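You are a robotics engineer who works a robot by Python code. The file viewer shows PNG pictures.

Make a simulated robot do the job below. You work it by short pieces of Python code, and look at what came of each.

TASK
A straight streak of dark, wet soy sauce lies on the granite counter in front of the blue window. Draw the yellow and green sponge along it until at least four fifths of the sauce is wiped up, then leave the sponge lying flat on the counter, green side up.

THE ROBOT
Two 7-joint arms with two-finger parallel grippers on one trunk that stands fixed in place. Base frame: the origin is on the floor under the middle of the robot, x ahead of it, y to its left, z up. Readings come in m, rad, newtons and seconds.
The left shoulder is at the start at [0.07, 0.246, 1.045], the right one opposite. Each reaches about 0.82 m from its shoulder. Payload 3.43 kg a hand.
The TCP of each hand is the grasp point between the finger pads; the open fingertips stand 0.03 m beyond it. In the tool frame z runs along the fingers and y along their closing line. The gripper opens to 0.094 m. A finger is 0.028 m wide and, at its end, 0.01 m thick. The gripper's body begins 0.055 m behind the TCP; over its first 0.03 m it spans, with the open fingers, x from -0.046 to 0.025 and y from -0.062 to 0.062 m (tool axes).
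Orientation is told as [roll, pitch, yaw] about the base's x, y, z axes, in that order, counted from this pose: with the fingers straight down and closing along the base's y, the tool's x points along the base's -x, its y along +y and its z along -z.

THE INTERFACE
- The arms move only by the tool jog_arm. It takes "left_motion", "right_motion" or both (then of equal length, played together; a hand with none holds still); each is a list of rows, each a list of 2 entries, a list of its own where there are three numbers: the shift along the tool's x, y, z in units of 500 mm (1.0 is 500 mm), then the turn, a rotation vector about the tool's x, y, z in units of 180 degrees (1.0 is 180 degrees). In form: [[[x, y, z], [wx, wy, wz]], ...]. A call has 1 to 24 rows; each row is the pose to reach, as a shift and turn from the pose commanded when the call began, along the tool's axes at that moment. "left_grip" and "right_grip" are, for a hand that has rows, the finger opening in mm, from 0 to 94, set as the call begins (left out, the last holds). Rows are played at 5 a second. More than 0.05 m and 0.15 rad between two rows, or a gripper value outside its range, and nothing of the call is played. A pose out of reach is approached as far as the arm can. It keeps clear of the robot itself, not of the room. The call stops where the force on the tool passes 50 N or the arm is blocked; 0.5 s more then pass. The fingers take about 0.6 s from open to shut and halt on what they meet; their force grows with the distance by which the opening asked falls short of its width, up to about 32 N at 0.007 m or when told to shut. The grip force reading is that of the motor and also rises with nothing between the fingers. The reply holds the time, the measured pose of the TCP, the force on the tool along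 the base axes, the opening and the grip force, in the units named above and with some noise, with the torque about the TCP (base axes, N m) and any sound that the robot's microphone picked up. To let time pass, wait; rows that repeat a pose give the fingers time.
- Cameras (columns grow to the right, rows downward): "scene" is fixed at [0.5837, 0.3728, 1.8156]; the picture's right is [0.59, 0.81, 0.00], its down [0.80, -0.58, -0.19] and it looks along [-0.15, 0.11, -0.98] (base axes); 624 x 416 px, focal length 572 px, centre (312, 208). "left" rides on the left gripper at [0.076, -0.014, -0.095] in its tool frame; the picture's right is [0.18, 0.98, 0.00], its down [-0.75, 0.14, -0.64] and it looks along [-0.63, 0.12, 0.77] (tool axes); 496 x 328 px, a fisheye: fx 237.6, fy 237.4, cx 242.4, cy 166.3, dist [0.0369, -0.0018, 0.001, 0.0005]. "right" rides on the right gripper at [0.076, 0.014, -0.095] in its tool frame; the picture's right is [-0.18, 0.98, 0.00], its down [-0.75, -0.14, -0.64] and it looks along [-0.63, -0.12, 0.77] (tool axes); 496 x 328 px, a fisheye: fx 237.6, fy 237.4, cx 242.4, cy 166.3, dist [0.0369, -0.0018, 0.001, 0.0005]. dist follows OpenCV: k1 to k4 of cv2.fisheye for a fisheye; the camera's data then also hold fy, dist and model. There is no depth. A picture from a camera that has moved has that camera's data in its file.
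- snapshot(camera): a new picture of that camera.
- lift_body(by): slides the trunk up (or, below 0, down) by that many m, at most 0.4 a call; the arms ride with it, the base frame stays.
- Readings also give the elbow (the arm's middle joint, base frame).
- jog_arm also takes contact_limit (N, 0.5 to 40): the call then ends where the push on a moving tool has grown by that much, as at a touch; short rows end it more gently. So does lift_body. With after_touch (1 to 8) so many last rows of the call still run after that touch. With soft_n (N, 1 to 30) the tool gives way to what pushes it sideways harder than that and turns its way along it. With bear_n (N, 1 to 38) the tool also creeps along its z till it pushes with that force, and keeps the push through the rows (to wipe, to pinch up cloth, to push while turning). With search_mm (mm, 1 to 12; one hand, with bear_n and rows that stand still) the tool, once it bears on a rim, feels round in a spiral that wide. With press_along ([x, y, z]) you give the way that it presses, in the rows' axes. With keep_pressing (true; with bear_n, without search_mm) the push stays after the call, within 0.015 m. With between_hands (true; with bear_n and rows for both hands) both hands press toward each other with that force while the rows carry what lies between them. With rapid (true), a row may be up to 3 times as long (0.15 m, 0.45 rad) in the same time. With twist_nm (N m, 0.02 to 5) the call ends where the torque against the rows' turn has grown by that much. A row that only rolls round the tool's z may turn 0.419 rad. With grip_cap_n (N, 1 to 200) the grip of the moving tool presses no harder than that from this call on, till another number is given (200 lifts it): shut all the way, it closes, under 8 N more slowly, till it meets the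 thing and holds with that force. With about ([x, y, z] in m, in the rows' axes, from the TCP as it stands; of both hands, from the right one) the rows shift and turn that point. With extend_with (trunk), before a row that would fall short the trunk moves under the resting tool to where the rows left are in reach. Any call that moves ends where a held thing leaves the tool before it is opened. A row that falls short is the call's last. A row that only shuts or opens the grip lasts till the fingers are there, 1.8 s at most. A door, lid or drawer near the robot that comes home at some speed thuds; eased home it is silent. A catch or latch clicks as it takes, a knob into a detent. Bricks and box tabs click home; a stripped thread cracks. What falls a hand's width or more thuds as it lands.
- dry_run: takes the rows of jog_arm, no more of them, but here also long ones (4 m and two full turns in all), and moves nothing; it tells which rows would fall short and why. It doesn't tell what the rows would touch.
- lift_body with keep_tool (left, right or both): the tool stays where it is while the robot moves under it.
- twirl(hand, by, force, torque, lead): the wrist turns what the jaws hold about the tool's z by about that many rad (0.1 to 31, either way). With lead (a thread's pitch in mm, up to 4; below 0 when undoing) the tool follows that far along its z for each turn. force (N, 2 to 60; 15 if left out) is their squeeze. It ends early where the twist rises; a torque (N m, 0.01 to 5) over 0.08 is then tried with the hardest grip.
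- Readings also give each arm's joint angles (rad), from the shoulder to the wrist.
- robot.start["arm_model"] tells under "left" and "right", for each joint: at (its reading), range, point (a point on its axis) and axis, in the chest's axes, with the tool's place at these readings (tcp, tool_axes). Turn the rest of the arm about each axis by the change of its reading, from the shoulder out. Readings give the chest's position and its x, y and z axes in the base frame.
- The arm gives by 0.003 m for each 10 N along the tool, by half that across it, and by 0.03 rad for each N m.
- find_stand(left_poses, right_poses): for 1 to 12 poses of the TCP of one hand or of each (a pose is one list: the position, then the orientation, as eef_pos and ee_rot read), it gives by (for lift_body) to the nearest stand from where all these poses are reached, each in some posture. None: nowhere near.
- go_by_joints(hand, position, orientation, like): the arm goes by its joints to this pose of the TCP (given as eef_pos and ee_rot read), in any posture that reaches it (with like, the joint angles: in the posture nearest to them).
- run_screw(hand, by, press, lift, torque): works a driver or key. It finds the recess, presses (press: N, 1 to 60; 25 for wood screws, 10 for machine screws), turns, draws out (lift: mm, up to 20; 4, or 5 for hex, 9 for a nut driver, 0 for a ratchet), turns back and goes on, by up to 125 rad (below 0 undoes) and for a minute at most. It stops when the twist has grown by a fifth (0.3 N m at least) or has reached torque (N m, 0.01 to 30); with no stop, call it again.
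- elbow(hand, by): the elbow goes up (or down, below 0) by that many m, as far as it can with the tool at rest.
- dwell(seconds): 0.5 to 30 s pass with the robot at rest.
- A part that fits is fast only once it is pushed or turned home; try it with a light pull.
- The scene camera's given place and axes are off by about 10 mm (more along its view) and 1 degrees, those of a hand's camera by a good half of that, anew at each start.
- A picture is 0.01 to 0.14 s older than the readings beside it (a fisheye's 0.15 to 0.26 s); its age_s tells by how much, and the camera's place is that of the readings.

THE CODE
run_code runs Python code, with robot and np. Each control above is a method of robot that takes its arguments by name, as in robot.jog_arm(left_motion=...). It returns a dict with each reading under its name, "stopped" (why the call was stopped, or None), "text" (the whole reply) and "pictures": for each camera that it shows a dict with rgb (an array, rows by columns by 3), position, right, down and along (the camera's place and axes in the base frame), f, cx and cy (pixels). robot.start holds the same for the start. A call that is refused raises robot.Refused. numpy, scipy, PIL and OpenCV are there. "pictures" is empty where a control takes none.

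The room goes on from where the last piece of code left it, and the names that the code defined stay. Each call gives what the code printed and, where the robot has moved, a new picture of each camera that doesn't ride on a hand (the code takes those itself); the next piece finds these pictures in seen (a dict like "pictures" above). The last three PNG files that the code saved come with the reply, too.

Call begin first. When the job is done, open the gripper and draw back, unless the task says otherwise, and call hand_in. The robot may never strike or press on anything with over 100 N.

Request:
begin()

```text
The code runs in /workdir/runs/start0.
t: 0.0
left_eef_pos: [0.3234, 0.4904, 1.0819]
left_ee_rot: [0.002, 0.0, 0.0]
left_wrist_force: [-0.3, 0.4, -0.4]
left_ft_torque: [-0.01, 0.02, -0.01]
left_opening: 0.0941
left_grasp_force: 0.1
left_joint angles: [2.96, -0.194, -0.951, 1.878, 0.735, -1.58, -0.539]
left_elbow: [0.1395, 0.2108, 1.3271]
right_eef_pos: [0.4183, 0.0695, 1.1687]
right_ee_rot: [0.0, 0.0, 0.0]
right_wrist_force: [1.1, 0.3, -0.3]
right_ft_torque: [-0.02, 0.05, -0.01]
right_opening: 0.094
right_grasp_force: 0.1
right_joint angles: [2.508, -0.037, 1.262, 1.093, 1.77, 2.19, -2.841]
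right_elbow: [0.2458, -0.2084, 1.272]
trunk travel left (down, up): [-0.625, 0.215]
chest position: [0.0003, 0.0001, 1.0452]
chest axes: [[1.0, 0.0004, -0.0001], [-0.0004, 1.0, -0.0002], [0.0001, 0.0002, 1.0]]
at 0 s; pictures: scene
```

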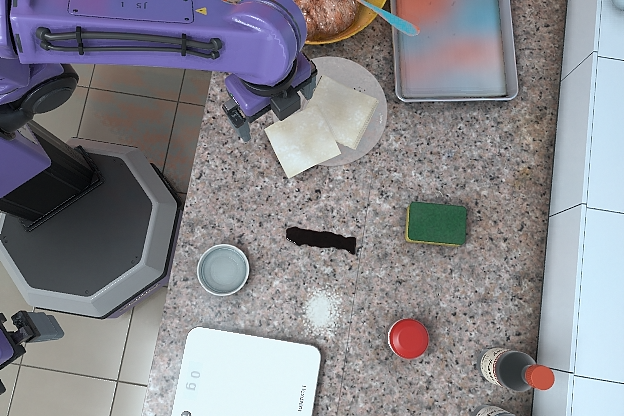

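```python
from PIL import Image
print({k:v for k,v in robot.start.items() if k not in ('pictures','text')})
p=robot.start['pictures']['scene']
print({k:v for k,v in p.items() if k!='rgb'})
Image.fromarray(p['rgb']).resize((1248,832),Image.LANCZOS).save('scene.png')
for c in ('left','right'):
    r=robot.snapshot(camera=c)
    q=r['pictures'][c]
    print({k:v for k,v in q.items() if k!='rgb'})
    Image.fromarray(q['rgb']).resize((992,656),Image.LANCZOS).save(c+'.png')
```

```text
{'stopped': None, 't': 0.0, 'left_eef_pos': [0.3234, 0.4904, 1.0819], 'left_ee_rot': [0.002, 0.0, 0.0], 'left_wrist_force': [-0.3, 0.4, -0.4], 'left_ft_torque': [-0.01, 0.02, -0.01], 'left_opening': 0.0941, 'left_grasp_force': 0.1, 'left_joint angles': [2.96, -0.194, -0.951, 1.878, 0.735, -1.58, -0.539], 'left_elbow': [0.1395, 0.2108, 1.3271], 'right_eef_pos': [0.4183, 0.0695, 1.1687], 'right_ee_rot': [0.0, 0.0, 0.0], 'right_wrist_force': [1.1, 0.3, -0.3], 'right_ft_torque': [-0.02, 0.05, -0.01], 'right_opening': 0.094, 'right_grasp_force': 0.1, 'right_joint angles': [2.508, -0.037, 1.262, 1.093, 1.77, 2.19, -2.841], 'right_elbow': [0.2458, -0.2084, 1.272], 'trunk travel left (down, up)': [-0.625, 0.215], 'chest position': [0.0003, 0.0001, 1.0452], 'chest axes': [[1.0, 0.0004, -0.0001], [-0.0004, 1.0, -0.0002], [0.0001, 0.0002, 1.0]], 'arm_model': {'left': {'at': [2.96008, -0.19408, -0.95138, 1.87728, 0.73531, -1.57882, -0.53983], 'range': [[-1.15192, 2.96706], [-0.40143, 2.56563], [-2.56563, 2.56563], [0.03491, 2.51327], [-2.86234, 2.86234], [-2.86234, 2.86234], [-3.00197, 3.00197]], 'point': [[0.0699, 0.1769, 0.0001], [0.0699, 0.2461, 0.0001], [0.0853, 0.2294, 0.0839], [0.1389, 0.214, 0.281], [0.2047, 0.3034, 0.2827], [0.3225, 0.4899, 0.2273], [0.3225, 0.4899, 0.1723]], 'axis': [[0.0, -1.0,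 -0.0002], [-0.9836, 0.0, 0.1804], [-0.177, 0.1929, -0.9651], [-0.7807, 0.5696, 0.2571], [-0.518, -0.82, 0.2436], [0.4453, -0.7428, 0.5], [-0.0003, -0.0004, 1.0]], 'slides': [False, False, False, False, False, False, False], 'tcp': [0.3226, 0.49, 0.0373], 'tool_axes': [[-1.0, -0.0004, -0.0003], [-0.0004, 1.0, 0.0004], [0.0003, 0.0004, -1.0]]}, 'right': {'at': [2.50769, -0.03648, 1.26205, 1.09327, 1.77064, 2.19021, -2.84157], 'range': [[-1.15192, 2.96706], [-0.40143, 2.56563], [-2.56563, 2.56563], [0.03491, 2.51327], [-2.86234, 2.86234], [-2.86234, 2.86234], [-3.00197, 3.00197]], 'point': [[0.0699, -0.1772, 0.0], [0.0699, -0.2464, 0.0], [0.1213, -0.2433, 0.07], [0.2479, -0.2077, 0.227], [0.3108, -0.1274, 0.2709], [0.418, 0.0688, 0.3131], [0.418, 0.0688, 0.2581]], 'axis': [[0.0, -1.0, -0.0002], [0.8058, 0.0001, -0.5921], [0.5917, 0.0364, 0.8053], [-0.7743, 0.3035, 0.5553], [0.4711, 0.8624, 0.1855], [-0.2561, 0.8274, -0.4998], [0.0, 0.0004, -1.0]], 'slides': [False, False, False, False, False, False, False], 'tcp': [0.418, 0.0688, 0.1231], 'tool_axes': [[-1.0, -0.0002, 0.0], [-0.0002, 1.0, 0.0004], [0.0, 0.0004, -1.0]]}}}
{'position': array([0.5837, 0.3728, 1.8156]), 'right': array([0.5857, 0.8105, 0.    ]), 'down': array([ 0.7963, -0.5755, -0.1861]), 'along': array([-0.1508,  0.109 , -0.9825]), 'f': 571.5, 'cx': 312.0, 'cy': 208.0, 'age_s': 0.025}
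{'position': array([0.2454, 0.4758, 1.1758]), 'right': array([-1.846e-01,  9.829e-01,  1.000e-04]), 'down': array([0.7533, 0.1414, 0.6423]), 'along': array([ 0.6313,  0.1186, -0.7665]), 'f': 237.6, 'cx': 242.4, 'cy': 166.3, 'fy': 237.4, 'dist': array([ 0.0369, -0.0018,  0.001 ,  0.0005]), 'model': 'fisheye', 'age_s': 0.214}
{'position': array([0.3411, 0.0836, 1.2634]), 'right': array([0.1844, 0.9828, 0.0014]), 'down': array([ 0.753 , -0.1422,  0.6425]), 'along': array([ 0.6316, -0.1174, -0.7663]), 'f': 237.6, 'cx': 242.4, 'cy': 166.3, 'fy': 237.4, 'dist': array([ 0.0369, -0.0018,  0.001 ,  0.0005]), 'model': 'fisheye', 'age_s': 0.238}
at 0 s; pictures: scene.png, left.png, right.png
```

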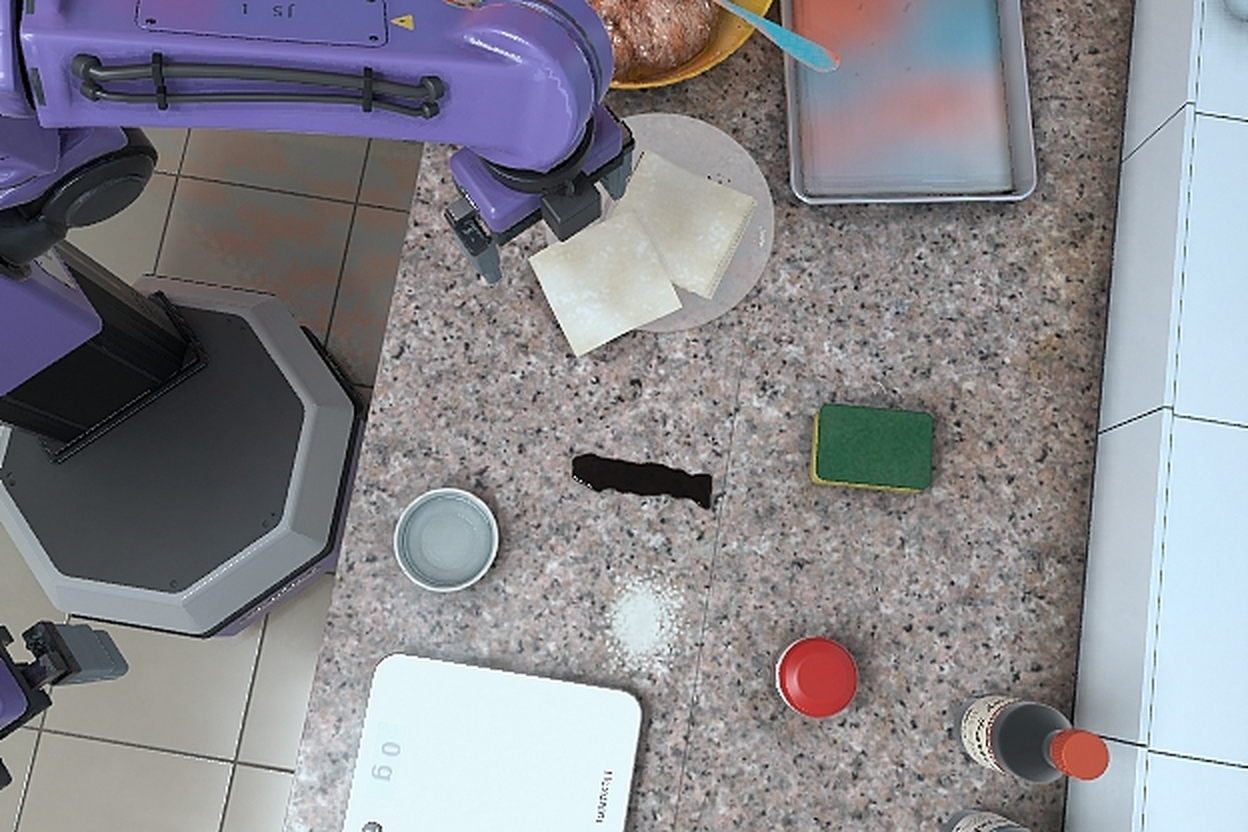

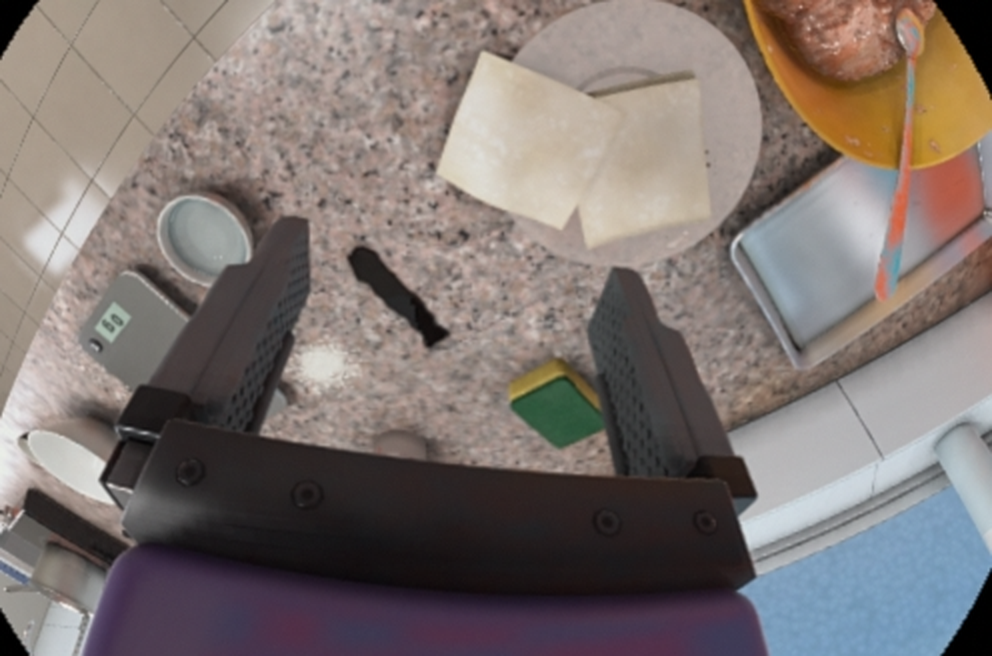

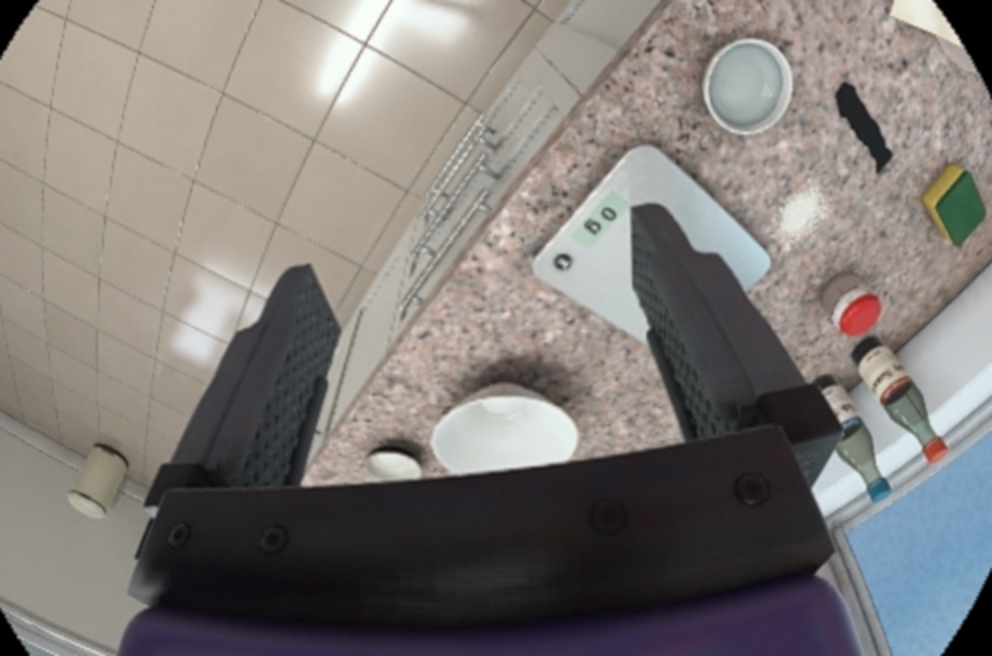

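```python
import cv2
from scipy.spatial.transform import Rotation as Rot
S0=robot.start['pictures']['scene']
L0=robot.snapshot(camera='left')['pictures']['left']
R0=robot.snapshot(camera='right')['pictures']['right']
def ray(p,u,v):
    if p.get('model')=='fisheye':
        K=np.array([[p['f'],0,p['cx']],[0,p['fy'],p['cy']],[0,0,1.]])
        x,y=cv2.fisheye.undistortPoints(np.array([[[u,v]]],float),K,np.array(p['dist'],float)).ravel()
    else:
        x,y=(u-p['cx'])/p['f'],(v-p['cy'])/p['f']
    d=x*np.array(p['right'])+y*np.array(p['down'])+np.array(p['along'])
    return np.array(p['position']),d/np.linalg.norm(d)
def onz(p,u,v,z):
    o,d=ray(p,u,v); return o+d*(z-o[2])/d[2]
def tri(*obs):
    A=np.zeros((3,3));b=np.zeros(3);rs=[ray(*o) for o in obs]
    for o,d in rs:
        M=np.eye(3)-np.outer(d,d);A+=M;b+=M@o
    X=np.linalg.solve(A,b)
    return X.round(4),[round(float(np.linalg.norm(np.cross(X-o,d))),4) for o,d in rs]
def proj(p,X):
    X=np.array(X,float)-p['position']
    c=np.array([X@p['right'],X@p['down'],X@p['along']])
    if p.get('model')=='fisheye':
        r=np.hypot(c[0],c[1]);th=np.arctan2(r,c[2]);k=p['dist']
        td=th*(1+k[0]*th**2+k[1]*th**4+k[2]*th**6+k[3]*th**8)
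        return np.array([p['cx']+p['f']*td*c[0]/r,p['cy']+p['fy']*td*c[1]/r])
    return np.array([p['cx']+p['f']*c[0]/c[2],p['cy']+p['f']*c[1]/c[2]])
def crop(p,box,s,name):
    im=Image.fromarray(p['rgb']).crop(box); im.resize((im.width*s,im.height*s),Image.BICUBIC).save(name)
crop(S0,(270,180,490,290),6,'a.png')
crop(L0,(160,110,320,240),7,'b.png')
crop(R0,(396,30,496,140),8,'c.png')
print(tri((S0,286,233),(L0,176,125),(R0,422,43)))
print(tri((S0,355,254),(L0,214,174),(R0,440,86)))
print(tri((S0,355,238),(L0,225,167),(R0,446,78)))
```

```text
(array([0.4423, 0.4128, 0.8583]), [0.0065, 0.0055, 0.0038])
(array([0.5388, 0.4856, 0.853 ]), [0.0075, 0.0076, 0.0041])
(array([0.519 , 0.5021, 0.8517]), [0.0066, 0.0065, 0.0025])
at 0 s; pictures: a.png, b.png, c.png
```

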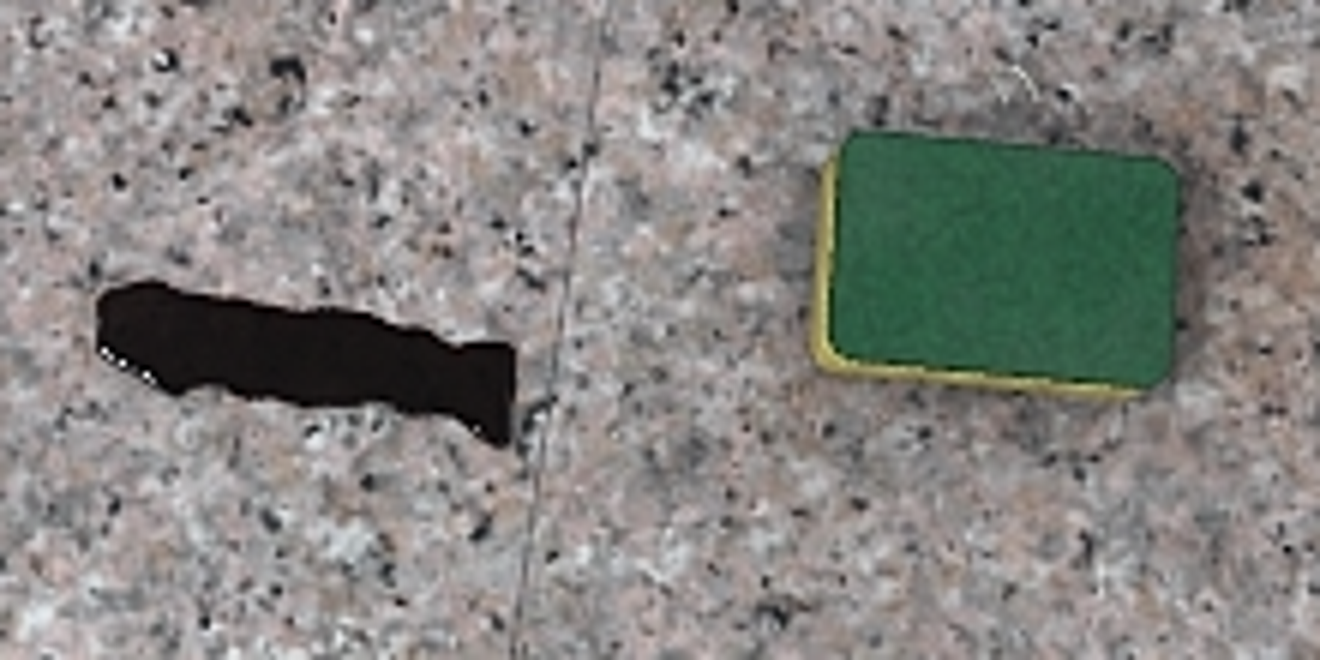

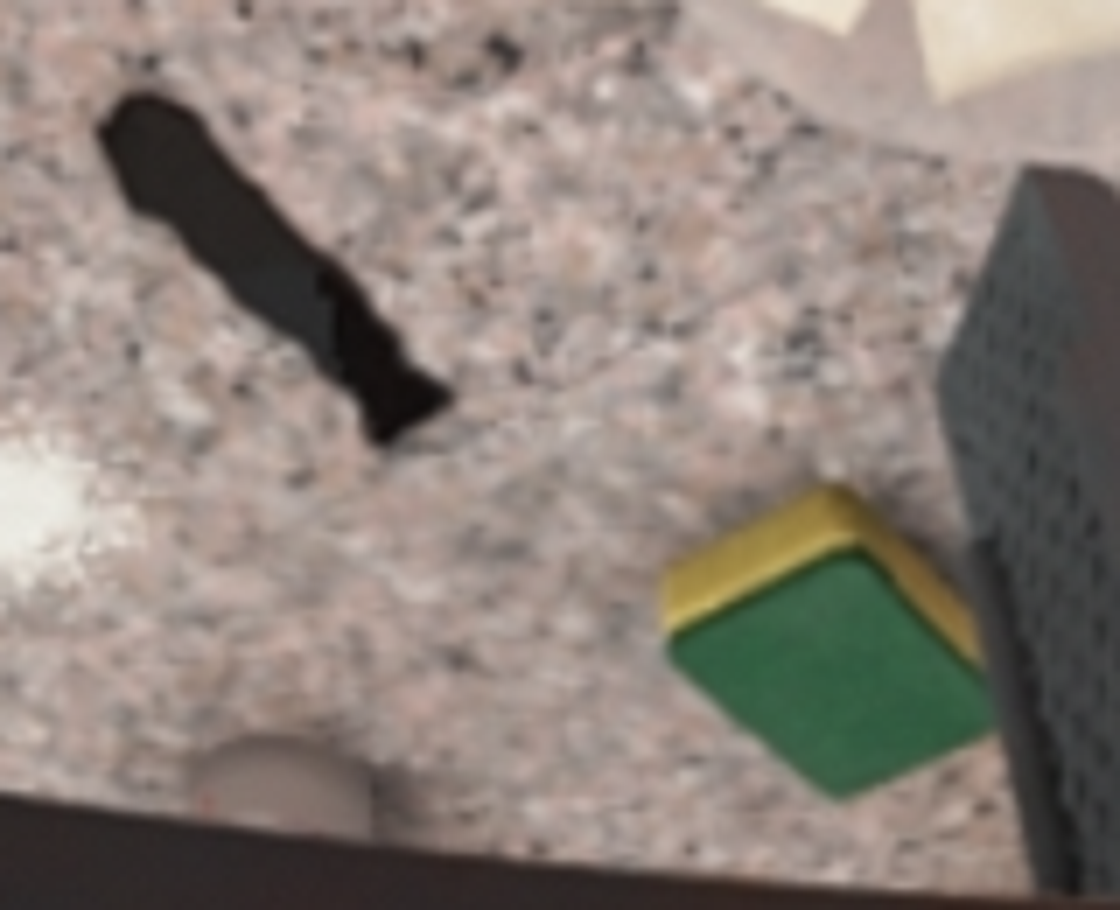

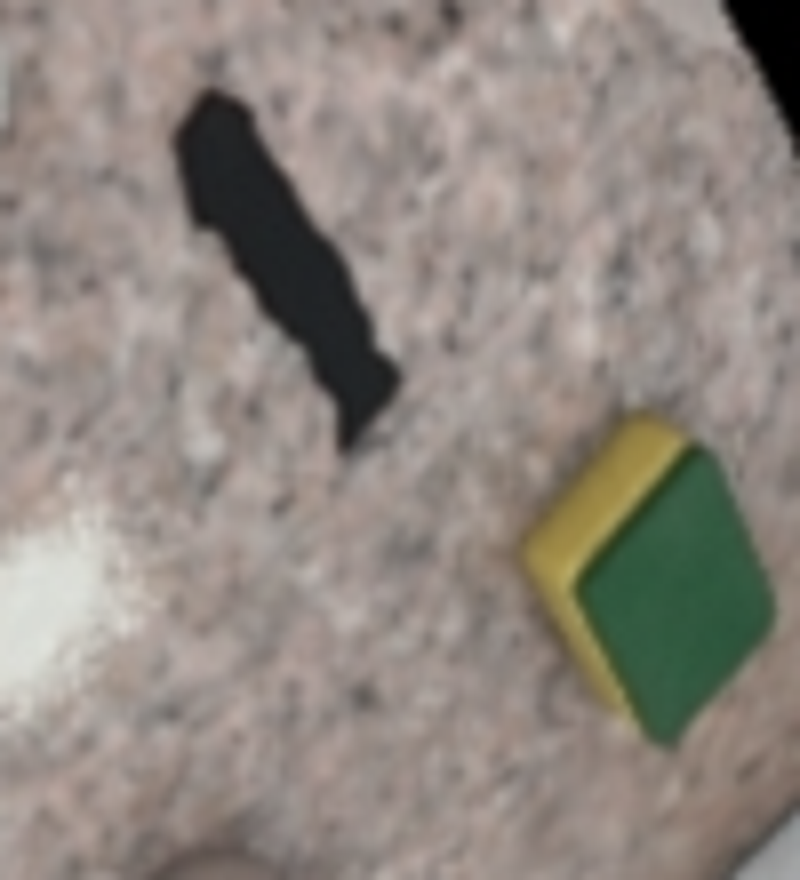

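```python
s=lambda x,y:(S0,270+x/6-.5,180+y/6-.5)
l=lambda x,y:(L0,160+x/7-.5,110+y/7-.5)
r_=lambda x,y:(R0,396+x/8-.5,30+y/8-.5)
print('streak',tri(s(510,446),l(385,445),r_(345,452)),tri(s(515,345),l(455,398),r_(402,378)))
print('sponge top',tri(s(845,132),l(860,550),r_(705,450)),tri(s(830,358),l(668,645),r_(578,590)),tri(s(1165,388),l(842,800),r_(670,748)))
print('L/R only',tri(l(860,550),r_(705,450)),tri(l(668,645),r_(578,590)),tri(l(842,800),r_(670,748)), tri(l(385,445),r_(345,452)),tri(l(455,398),r_(402,378)))
C=[onz(*s(x,y),0.882) for x,y in [(842,128),(1183,155),(1168,392),(825,362)]]
print(np.round(C,4),np.mean(C,0),[np.linalg.norm(C[i]-C[i-1]) for i in range(4)])
d=C[1]-C[0]+C[2]-C[3];print(np.degrees(np.arctan2(d[1],d[0])))
a,b=onz(*s(97,325),.852),onz(*s(513,390),.852);print(a,b,np.linalg.norm(a-b),np.degrees(np.arctan2(*(b-a)[1::-1])))
for n,u,v,z in [('bowl',223,270,.88),('salt',322,312,.85),('jar',408,338,.92),('wrapper',290,177,.86),('wall',550,220,.85),('edge',180,230,.85),('bottle',492,365,.85)]: print(n,onz(S0,u,v,z).round(3))
```

```text
streak (array([0.5392, 0.4856, 0.8495]), [0.0069, 0.0068, 0.0029]) (array([0.5175, 0.5023, 0.8508]), [0.0081, 0.0077, 0.0036])
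sponge top (array([0.5266, 0.6094, 0.8789]), [0.0069, 0.0077, 0.0025]) (array([0.5727, 0.5687, 0.8772]), [0.0063, 0.0072, 0.0036]) (array([0.6324, 0.6378, 0.8792]), [0.0065, 0.0086, 0.0053])
L/R only (array([0.5197, 0.5982, 0.887 ]), [0.0006, 0.0006]) (array([0.5642, 0.5592, 0.8853]), [0.0003, 0.0003]) (array([0.6188, 0.6238, 0.89  ]), [0.0013, 0.0013]) (array([0.533 , 0.4786, 0.8565]), [0.0002, 0.0002]) (array([0.5115, 0.4939, 0.8584]), [0.001, 0.001])
[[0.5261 0.6157 0.882 ]
 [0.5875 0.6876 0.882 ]
 [0.6367 0.6429 0.882 ]
 [0.5752 0.5718 0.882 ]] [0.58135544 0.62950459 0.882     ] [np.float64(0.06580886826475925), np.float64(0.09464288058509356), np.float64(0.0665109188018867), np.float64(0.09401038605529076)]
49.30840420245733
[0.44558206 0.41734767 0.852     ] [0.52955556 0.5019024  0.852     ] 0.11916815851684327 45.19760472542097
bowl [0.438 0.298 0.88 ]
salt [0.588 0.39  0.85 ]
jar [0.696 0.473 0.92 ]
wrapper [0.371 0.48  0.86 ]
wall [0.691 0.798 0.85 ]
edge [0.334 0.275 0.85 ]
bottle [0.82  0.565 0.85 ]
at 0 s; pictures: none, as the robot has not moved
```

```python
RB=np.diag([-1.,1,-1])
def Rof(rpy): return Rot.from_euler('xyz',rpy).as_matrix()@RB
cur=robot.dwell(seconds=0.5)
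def show(r):
    print('stop',r['stopped'],'t',r.get('t'),'pos',r['left_eef_pos'],'rot',r['left_ee_rot'],'F',r['left_wrist_force'],'T',r['left_ft_torque'],'open',r['left_opening'],'gf',r['left_grasp_force'],'elbow',r['left_elbow'])
def rows_to(P,rpy,step=0.025,astep=0.08,n=None):
    p0=np.array(cur['left_eef_pos']);Ra=Rof(cur['left_ee_rot']);Rb=Rof(rpy)
    d=Ra.T@(np.array(P)-p0);w=Rot.from_matrix(Ra.T@Rb).as_rotvec()
    if n is None: n=int(max(1,np.ceil(np.linalg.norm(d)/step),np.ceil(np.linalg.norm(w)/astep)))
    return [[(d*k/n/0.5).tolist(),(w*k/n/np.pi).tolist()] for k in range(1,n+1)]
def go(P,rpy,step=0.025,astep=0.08,n=None,**kw):
    global cur
    cur=robot.jog_arm(left_motion=rows_to(P,rpy,step,astep,n),**kw); show(cur); return cur
def snap(c='left',name=None,s=2):
    q=robot.snapshot(camera=c)['pictures'][c]
    if name: Image.fromarray(q['rgb']).resize((q['rgb'].shape[1]*s,q['rgb'].shape[0]*s),Image.LANCZOS).save(name)
    return q
yaw=np.radians(49)
print(robot.dry_run(left_motion=rows_to([0.575,0.62,1.02],[0,0,yaw]))['text'])
print(robot.find_stand(left_poses=[[0.575,0.62,0.89,0,0,yaw],[0.41,0.38,0.89,0,0,yaw],[0.55,0.52,0.89,0,0,yaw]]))
```

```text
left hand would fall short: row 12 (row 12: the arm is stretched; short by 0.025 m and 0.07 rad; the last pose is in reach with the trunk moved by 0.15 m; with extend_with the robot looks for a place from which the rows are in reach)
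{'stopped': None, 'text': 'by: None', 'by': None, 'pictures': {}}
at 1 s; pictures: scene
```

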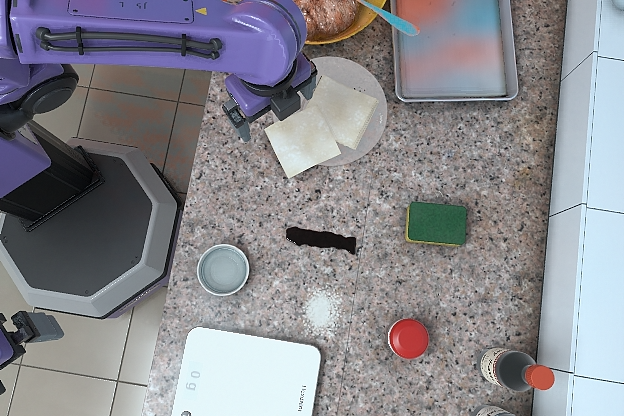

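```python
for pd in (-8,-12,-15):
    pit=np.radians(pd)
    print(pd,robot.find_stand(left_poses=[[0.575,0.62,0.89,0,pit,yaw],[0.575,0.62,0.95,0,pit,yaw],[0.41,0.38,0.89,0,pit,yaw],[0.55,0.52,0.89,0,pit,yaw]])['text'])
    print(robot.dry_run(left_motion=rows_to([0.56,0.60,0.98],[0,pit,yaw])+rows_to([0.575,0.62,0.95],[0,pit,yaw],n=1)+rows_to([0.575,0.62,0.89],[0,pit,yaw],n=1)+rows_to([0.41,0.38,0.89],[0,pit,yaw],n=1))['text'])
```

```text
-8 by: None
every row is in reach
-12 by: 0.1
every row is in reach
-15 by: 0.0
every row is in reach
at 1 s; pictures: scene
```

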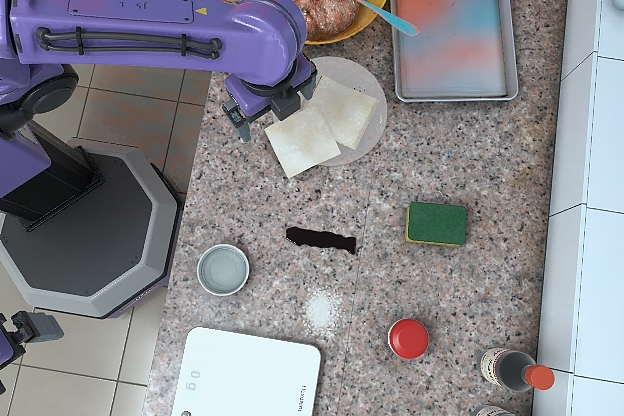

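```python
pit=np.radians(-12)
go([0.49,0.47,1.02],[0,pit,yaw])
robot.dwell(seconds=0.5)
L1=snap('left','a.png')
go([0.565,0.605,0.98],[0,pit,yaw])
cur=robot.dwell(seconds=0.5);show(cur);print(cur['left_joint angles'],cur['chest position'])
L2=snap('left','b.png')
```

```text
stop None t 3.4 pos [0.4896, 0.4719, 1.0179] rot [0.001, -0.204, 0.853] F [0.0, -0.2, 0.8] T [-0.01, 0.01, -0.03] open 0.0941 gf 0.1 elbow [0.2471, 0.1939, 1.2668]
stop None t 5.9 pos [0.5638, 0.6036, 0.9813] rot [0.0, -0.216, 0.852] F [0.0, -0.1, -0.1] T [-0.03, -0.01, 0.01] open 0.0941 gf 0.1 elbow [0.299, 0.3317, 1.1931]
stop None t 6.4 pos [0.5639, 0.6039, 0.9811] rot [0.0, -0.217, 0.852] F [-0.5, -0.9, 0.1] T [0.0, -0.04, 0.0] open 0.0941 gf 0.0 elbow [0.3047, 0.3362, 1.1956]
[2.213, 0.229, -0.876, 0.941, 0.965, -1.419, 0.417] [0.0003, -0.0, 1.0449]
at 6 s; pictures: scene, a.png, b.png
```

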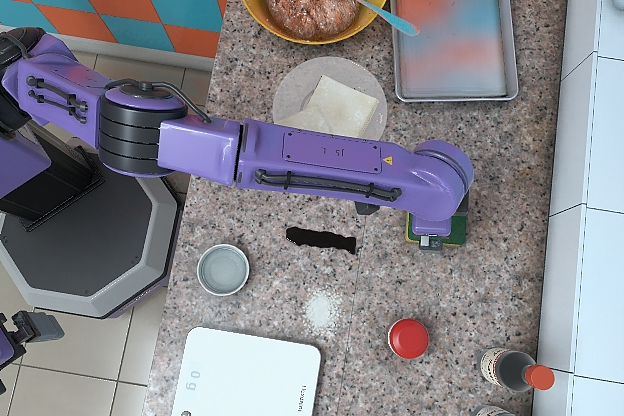

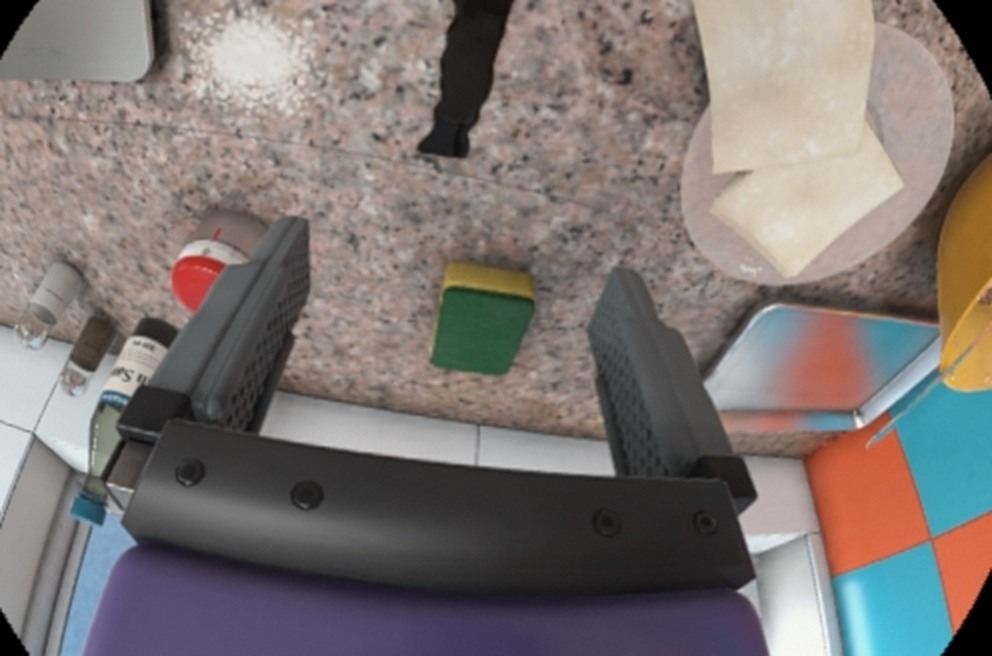

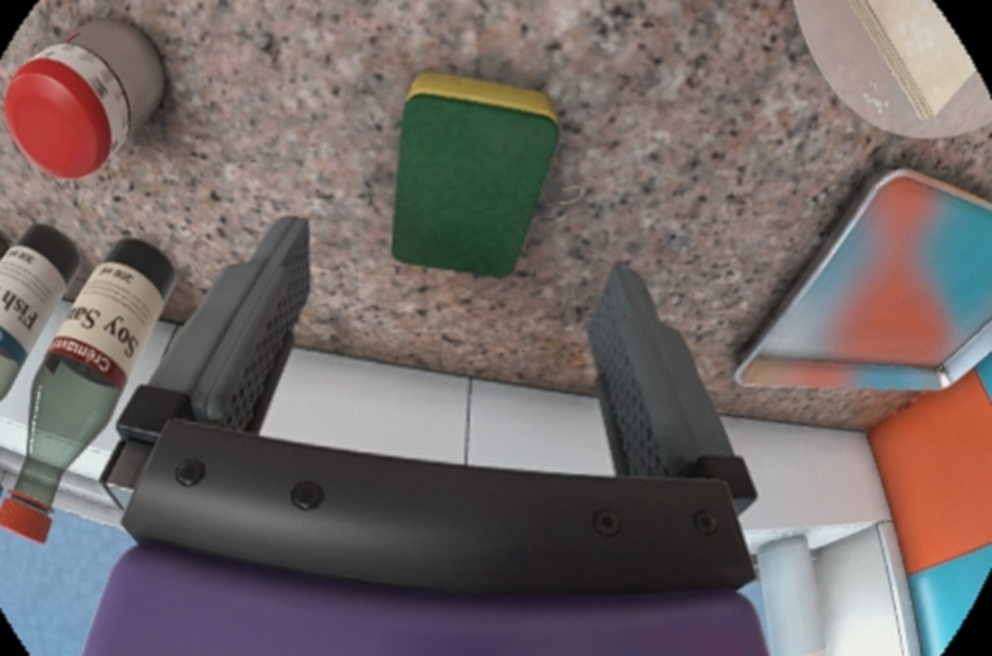

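```python
def h(p,x,y): return (p,x/2-.25,y/2-.25)
for a,b,c in [((442,286),(405,92),l(668,645)),((536,298),(562,121),l(860,550)),((512,376),(512,279),None),((429,366),(390,260),l(842,800))]:
    print(tri(h(L1,*a),h(L2,*b)), tri(h(L1,*a),h(L2,*b),c) if c else '')
print('streak',tri(h(L1,417,152),l(385,445)),tri(h(L1,468,157),l(455,398)))
def gmask(p):
    a=p['rgb'].astype(int)
    m=((a[...,1]>a[...,0]+18)&(a[...,1]>a[...,2]+8)).astype(np.uint8)
    n,lab,st,_=cv2.connectedComponentsWithStats(m)
    k=1+np.argmax(st[1:,4]); return (lab==k).astype(np.uint8)
def grect(p,z):
    c=max(cv2.findContours(gmask(p),cv2.RETR_EXTERNAL,cv2.CHAIN_APPROX_NONE)[0],key=len)[:,0]
    P=np.array([onz(p,u,v,z)[:2] for u,v in c],np.float32)
    return cv2.minAreaRect(P*1000)
for z in (0.875,0.88,0.885,0.89):
    print(z,*[np.round(np.hstack(grect(p,z)),1) for p in (L1,L2,S0)])
```

```text
(array([0.5873, 0.571 , 0.8744]), [0.001, 0.001]) (array([0.5873, 0.5696, 0.8699]), [0.0043, 0.0029, 0.0068])
(array([0.5388, 0.616 , 0.8705]), [0.0014, 0.0014]) (array([0.5368, 0.6102, 0.8732]), [0.002, 0.0047, 0.0063])
(array([0.6008, 0.691 , 0.8725]), [0.0012, 0.0012]) 
(array([0.6516, 0.6437, 0.8749]), [0.0005, 0.0005]) (array([0.647 , 0.6382, 0.8753]), [0.0039, 0.0047, 0.0084])
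streak (array([0.5486, 0.4834, 0.8479]), [0.0072, 0.0072]) (array([0.5229, 0.499 , 0.8542]), [0.0067, 0.0067])
0.875 [594.3 628.5  95.4  63.6  48. ] [593.5 629.1  96.2  65.4  48.4] [581.3 631.7  95.   65.1  48.6]
0.88 [590.8 623.1  93.2  62.2  48. ] [591.3 626.3  93.6  63.6  48.4] [581.3 630.3  94.5  64.7  48.6]
0.885 [587.3 617.8  91.   60.8  48. ] [589.1 623.4  91.   61.8  48.4] [581.3 628.9  94.   64.4  48.6]
0.89 [583.8 612.5  88.9  59.3  48. ] [586.9 620.5  88.4  60.   48.4] [581.3 627.6  93.5  64.1  48.7]
at 6 s; pictures: none, as the robot has not moved
```

```python
Rt=Rof(cur['left_ee_rot']);pt=np.array(cur['left_eef_pos'])
im=cv2.resize(L2['rgb'],None,fx=3,fy=3,interpolation=cv2.INTER_CUBIC)
for x in (-0.014,0,0.014):
  for y in (-0.047,0.047,-0.057,0.057):
    u,v=proj(L2,pt+Rt@np.array([x,y,0.03]))
    cv2.circle(im,(int(u*3+1),int(v*3+1)),3,(255,255,0),-1)
Image.fromarray(im).save('a.png')
def projN(p,X):
    X=X-p['position'];c=np.stack([X@p['right'],X@p['down'],X@p['along']],-1)
    if p.get('model')=='fisheye':
        r=np.hypot(c[...,0],c[...,1])+1e-12;th=np.arctan2(r,c[...,2]);k=p['dist']
        td=th*(1+k[0]*th**2+k[1]*th**4+k[2]*th**6+k[3]*th**8)
        return np.stack([p['cx']+p['f']*td*c[...,0]/r,p['cy']+p['fy']*td*c[...,1]/r],-1)
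    return np.stack([p['cx']+p['f']*c[...,0]/c[...,2],p['cy']+p['f']*c[...,1]/c[...,2]],-1)
X0,Y0,NN=0.3,0.3,500
def rect(p,z=0.85):
    gx,gy=np.meshgrid(X0+np.arange(NN)*0.001,Y0+np.arange(NN)*0.001)
    uv=projN(p,np.stack([gx,gy,np.full_like(gx,z)],-1)).astype(np.float32)
    return cv2.remap(p['rgb'],uv[...,0],uv[...,1],cv2.INTER_CUBIC)
Image.fromarray(np.vstack([np.hstack([rect(S0),rect(L0)]),np.hstack([rect(L1),rect(L2)])])).save('b.png')
```

```text
at 6 s; pictures: a.png, b.png
```

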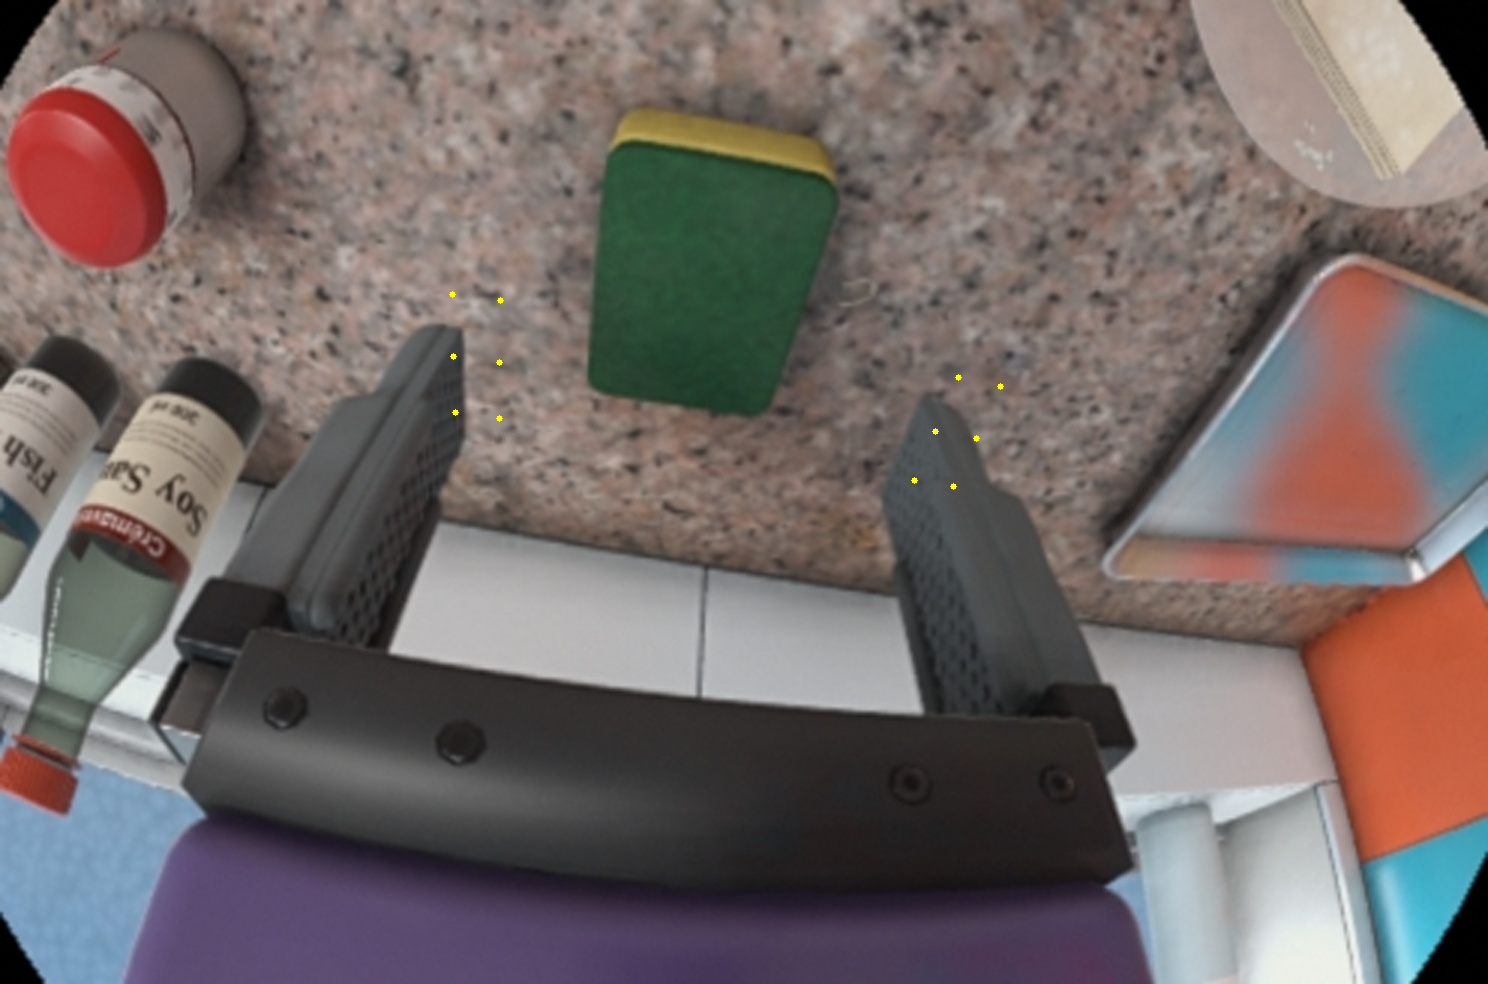

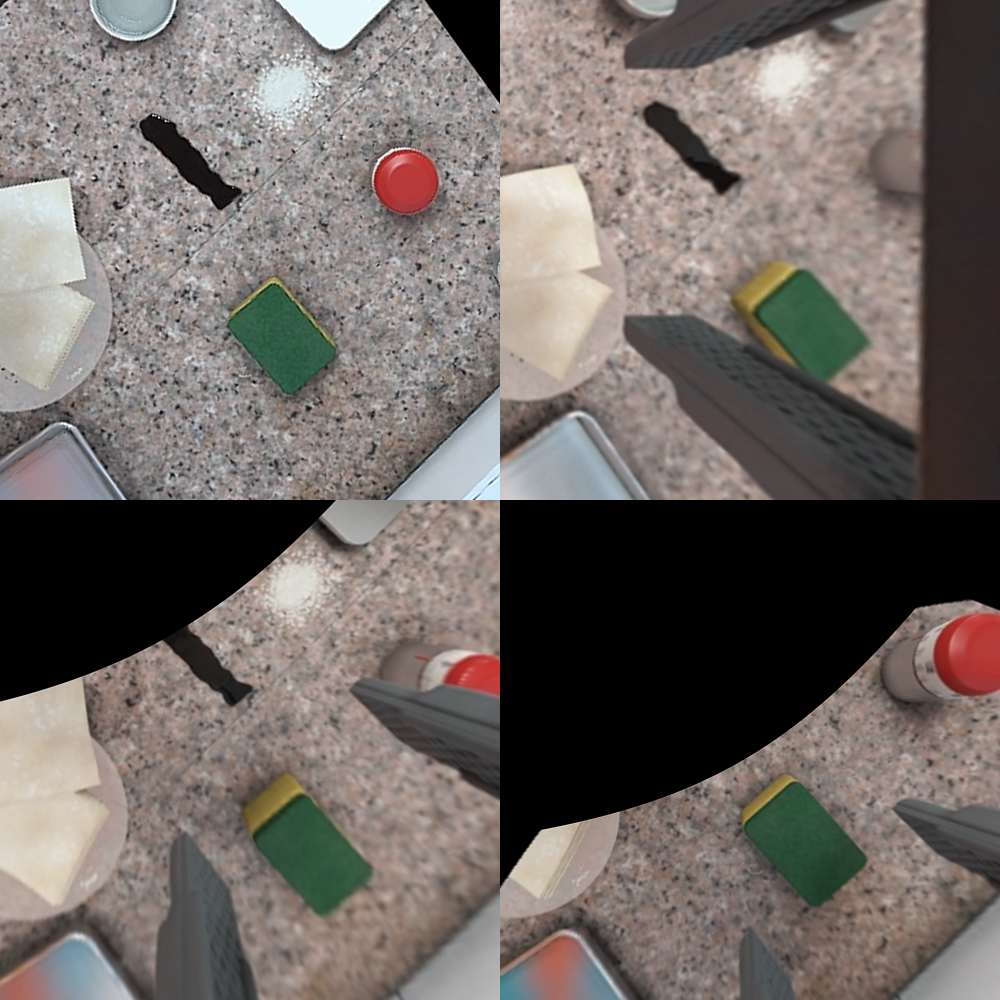

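```python
from scipy.optimize import least_squares
def hp(im):
    g=cv2.cvtColor(im,cv2.COLOR_RGB2GRAY).astype(np.float32)
    return cv2.GaussianBlur(g,(0,0),1.3)-cv2.GaussianBlur(g,(0,0),6)
def okmask(im):
    a=cv2.GaussianBlur(im,(0,0),4).astype(int)
    return (a[...,0]>100)&(a[...,0]<185)&(a[...,0]-a[...,2]>2)&(a[...,0]-a[...,2]<35)
def match(pa,pb,w=16,sr=25,th=0.6):
    A,B=rect(pa),rect(pb);a,b=hp(A),hp(B);ma,mb=okmask(A),okmask(B);out=[]
    for y in range(w+sr,NN-w-sr,16):
        for x in range(w+sr,NN-w-sr,16):
            if mb[y-w:y+w+1,x-w:x+w+1].mean()<.97: continue
            c=cv2.matchTemplate(a[y-w-sr:y+w+sr+1,x-w-sr:x+w+sr+1],b[y-w:y+w+1,x-w:x+w+1],cv2.TM_CCOEFF_NORMED)
            j,i=np.unravel_index(c.argmax(),c.shape)
            if c[j,i]<th or min(i,j)==0 or max(i,j)==2*sr: continue
            dx=.5*(c[j,i-1]-c[j,i+1])/(c[j,i-1]-2*c[j,i]+c[j,i+1]);dy=.5*(c[j-1,i]-c[j+1,i])/(c[j-1,i]-2*c[j,i]+c[j+1,i])
            out.append(np.hstack([proj(pa,[X0+(x+i-sr+dx)*.001,Y0+(y+j-sr+dy)*.001,.85]),proj(pb,[X0+x*.001,Y0+y*.001,.85])]))
    return np.array(out)
M=[(p,match(S0,p)) for p in (L0,L1,L2)]
print([len(m) for _,m in M])
def corr(p,x):
    B=np.array([p['right'],p['down'],p['along']]).T
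    q=dict(p);B2=B@Rot.from_rotvec(x[:3]).as_matrix()
    q['right'],q['down'],q['along']=B2.T;q['position']=p['position']+B@x[3:6];return q
def onzN(p,uv,z):
    if p.get('model')=='fisheye':
        K=np.array([[p['f'],0,p['cx']],[0,p['fy'],p['cy']],[0,0,1.]])
        xy=cv2.fisheye.undistortPoints(np.ascontiguousarray(uv[None],float),K,np.array(p['dist'],float))[0]
    else: xy=(uv-[p['cx'],p['cy']])/p['f']
    d=xy[:,:1]*p['right']+xy[:,1:]*p['down']+p['along']
    return p['position']+d*((z-p['position'][2])/d[:,2:])
tips=[((0.012,-0.047,0.03),(463,328)),((-0.012,-0.047,0.03),(463,440)),((0.012,0.047,0.03),(926,394)),((-0.012,0.047,0.03),(883,492))]
def res(x,wt):
    o=[]
    Sc=corr(S0,x[6:12])
    for p,m in M:
        P=onzN(Sc,m[:,:2],x[12]); o.append(((projN(corr(p,x[:6]),P)-m[:,2:])/1.5).ravel())
    for t,uv in tips: o.append(wt*(proj(corr(L2,x[:6]),pt+Rt@np.array(t))-(np.array(uv)-1)/3)/2)
    o+= [x[:3]/0.01,x[3:6]/0.005,x[6:9]/0.017,x[9:12]/0.012]
    return np.hstack(o)
for wt in (0,1):
    x0=np.zeros(13);x0[12]=.85
    sol=least_squares(res,x0,args=(wt,),loss='soft_l1',x_scale=0.01);xs=sol.x
    print(xs.round(4),np.median(abs(sol.fun))*1.5,res(xs,1)[-20:-12].round(1)*2)
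    for dz in (0.025,0.03,0.035):
        print(dz,*[np.round(np.hstack(grect(p,xs[12]+dz)),1) for p in (corr(L1,xs[:6]),corr(L2,xs[:6]),corr(S0,xs[6:12]))])
```

```text
[170, 266, 150]
[-1.120e-02  1.130e-02  2.200e-03  1.010e-02 -1.000e-03 -7.300e-03
 -7.000e-04  7.300e-03 -2.000e-03 -7.500e-03 -2.900e-03  5.700e-03
  8.557e-01] 0.08816651158036848 [ -2.2  -3.2  -1.4  -9.2 -11.2  -2.8  -7.6  -7.2]
0.025 [580.5 633.1  96.7  63.8  48.1] [579.9 631.6  96.5  65.   48.8] [578.3 630.7  94.2  64.4  48.7]
0.03 [577.  627.6  94.5  62.4  48.1] [577.7 628.6  93.8  63.2  48.8] [578.3 629.2  93.7  64.1  48.7]
0.035 [573.4 622.1  92.3  60.9  48.1] [575.5 625.6  91.1  61.4  48.8] [578.2 627.8  93.2  63.7  48.7]
[-1.170e-02  1.200e-02  3.300e-03  9.800e-03 -3.500e-03 -5.600e-03
  1.000e-03  6.400e-03 -1.400e-03 -6.700e-03 -7.000e-04  7.200e-03
  8.524e-01] 0.10367686190244996 [ -3.2   0.   -2.   -5.8 -10.2   0.6  -6.8  -3.8]
0.025 [580.9 633.5  97.   64.   48.1] [580.1 631.6  96.7  65.1  48.8] [578.5 630.8  94.4  64.6  48.7]
0.03 [577.4 627.9  94.8  62.5  48.1] [577.9 628.6  94.1  63.3  48.8] [578.5 629.4  93.9  64.2  48.7]
0.035 [573.9 622.4  92.6  61.1  48.1] [575.7 625.6  91.4  61.5  48.8] [578.5 628.   93.3  63.9  48.7]
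at 6 s; pictures: none, as the robot has not moved
```

```python
XC=xs.copy()
Sc=corr(S0,XC[6:12])
yaw=np.radians(48.6)
go([0.5755,0.626,0.925],[0,pit,yaw],step=0.012)
cur=robot.dwell(seconds=0.5);show(cur);print(cur['left_joint angles'])
L3=snap('left','a.png')
print(np.round(np.hstack(grect(corr(L3,XC[:6]),0.882)),1))
def smask(p):
    a=p['rgb'].astype(int); m=(a.max(2)<60).astype(np.uint8)
    m[:215]=0;m[270:]=0;m[:,:270]=0;m[:,375:]=0
    n,lab,st,_=cv2.connectedComponentsWithStats(m);k=1+np.argmax(st[1:,4]);return lab==k
m0=smask(S0);v,u=np.nonzero(m0);SP=onzN(Sc,np.stack([u,v],1).astype(float),0.853)[:,:2]
sc=SP.mean(0);ev,evec=np.linalg.eigh(np.cov(SP.T));sd=evec[:,1]*np.sign(evec[0,1]);sn=np.array([-sd[1],sd[0]])
print(m0.sum(),sc,np.degrees(np.arctan2(sd[1],sd[0])),((SP-sc)@sd).min(),((SP-sc)@sd).max(),((SP-sc)@sn).min(),((SP-sc)@sn).max())
```

```text
stop None t 8.1 pos [0.5769, 0.6249, 0.9278] rot [0.004, -0.205, 0.854] F [0.1, 0.5, 1.3] T [-0.02, 0.0, 0.02] open 0.0941 gf 0.0 elbow [0.3142, 0.3617, 1.1521]
stop None t 8.6 pos [0.5769, 0.6252, 0.9276] rot [0.004, -0.205, 0.854] F [-0.9, -0.7, -0.4] T [0.02, 0.03, -0.02] open 0.0941 gf 0.2 elbow [0.3142, 0.3617, 1.1521]
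[2.068, 0.332, -0.82, 0.794, 0.963, -1.382, 0.422]
[576.4 629.3  93.9  63.3  48.5]
1040 [0.48568207 0.46058868] 44.745422904461705 -0.05980860931309711 0.05940610788980275 -0.01627311178078067 0.014667753412781018
at 9 s; pictures: scene, a.png
```

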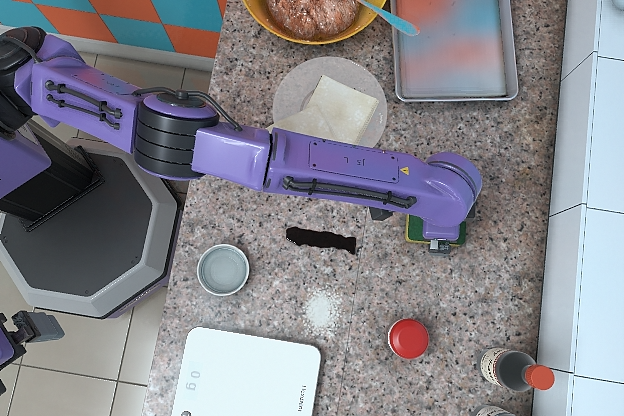

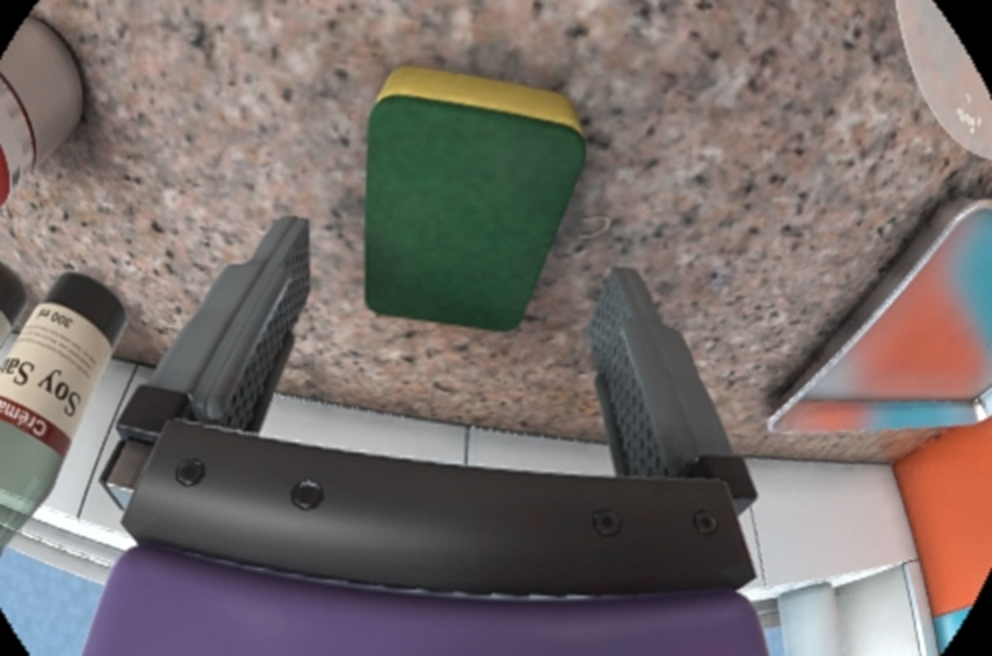

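```python
def rel(d,n=None,step=0.01,w=(0,0,0),hold=0,**kw):
    global cur
    Ra=Rof(cur['left_ee_rot']);dd=Ra.T@np.array(d,float);ww=Ra.T@np.array(w,float)
    if n is None:n=int(max(1,np.ceil(np.linalg.norm(dd)/step),np.ceil(np.linalg.norm(ww)/0.05)))
    rows=[[(dd*k/n/.5).tolist(),(ww*k/n/np.pi).tolist()] for k in range(1,n+1)]
    rows+=[rows[-1]]*hold
    cur=robot.jog_arm(left_motion=rows,**kw);show(cur);return cur
rel([-0.002,0.001,-0.03],step=0.005,contact_limit=4)
rel([0,0,-0.02],step=0.002,contact_limit=3)
print(cur['text'])
```

```text
stop None t 10.6 pos [0.5757, 0.6272, 0.8969] rot [0.004, -0.205, 0.854] F [-0.5, 0.0, -0.3] T [0.0, 0.02, 0.0] open 0.0941 gf 0.0 elbow [0.3182, 0.3615, 1.1429]
stop stopped in row 10 (left hand): the force on the tool changed by as much as was asked; the commanded pose now lies on the row's line, as far along as the tool got t 13.1 pos [0.5733, 0.6259, 0.8825] rot [0.002, -0.205, 0.854] F [0.2, -0.6, 0.4] T [0.0, -0.02, -0.01] open 0.0941 gf 0.1 elbow [0.3234, 0.3589, 1.138]
t: 13.1
left_eef_pos: [0.5733, 0.6259, 0.8825]
left_ee_rot: [0.002, -0.205, 0.854]
left_wrist_force: [0.2, -0.6, 0.4]
left_ft_torque: [0.0, -0.02, -0.01]
left_opening: 0.0941
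left_grasp_force: 0.1
left_joint angles: [2.002, 0.323, -0.822, 0.848, 0.998, -1.279, 0.347]
left_elbow: [0.3234, 0.3589, 1.138]
right_eef_pos: [0.4183, 0.0696, 1.1685]
right_ee_rot: [0.0, 0.0, 0.0]
right_wrist_force: [0.4, 0.7, -0.1]
right_ft_torque: [-0.02, 0.0, -0.02]
right_opening: 0.094
right_grasp_force: 0.0
right_joint angles: [2.508, -0.04, 1.26, 1.087, 1.77, 2.194, -2.847]
right_elbow: [0.2467, -0.2053, 1.2693]
left joints allow a turn about the tool's z of: [3.84, -2.618]
trunk travel left (down, up): [-0.624, 0.216]
chest position: [0.0, 0.0008, 1.0443]
chest axes: [[1.0, 0.0, 0.0], [0.0, 1.0, -0.0001], [0.0, 0.0001, 1.0]]
stopped in row 10 (left hand): the force on the tool changed by as much as was asked; the commanded pose now lies on the row's line, as far along as the tool got
at 13 s; pictures: scene
```

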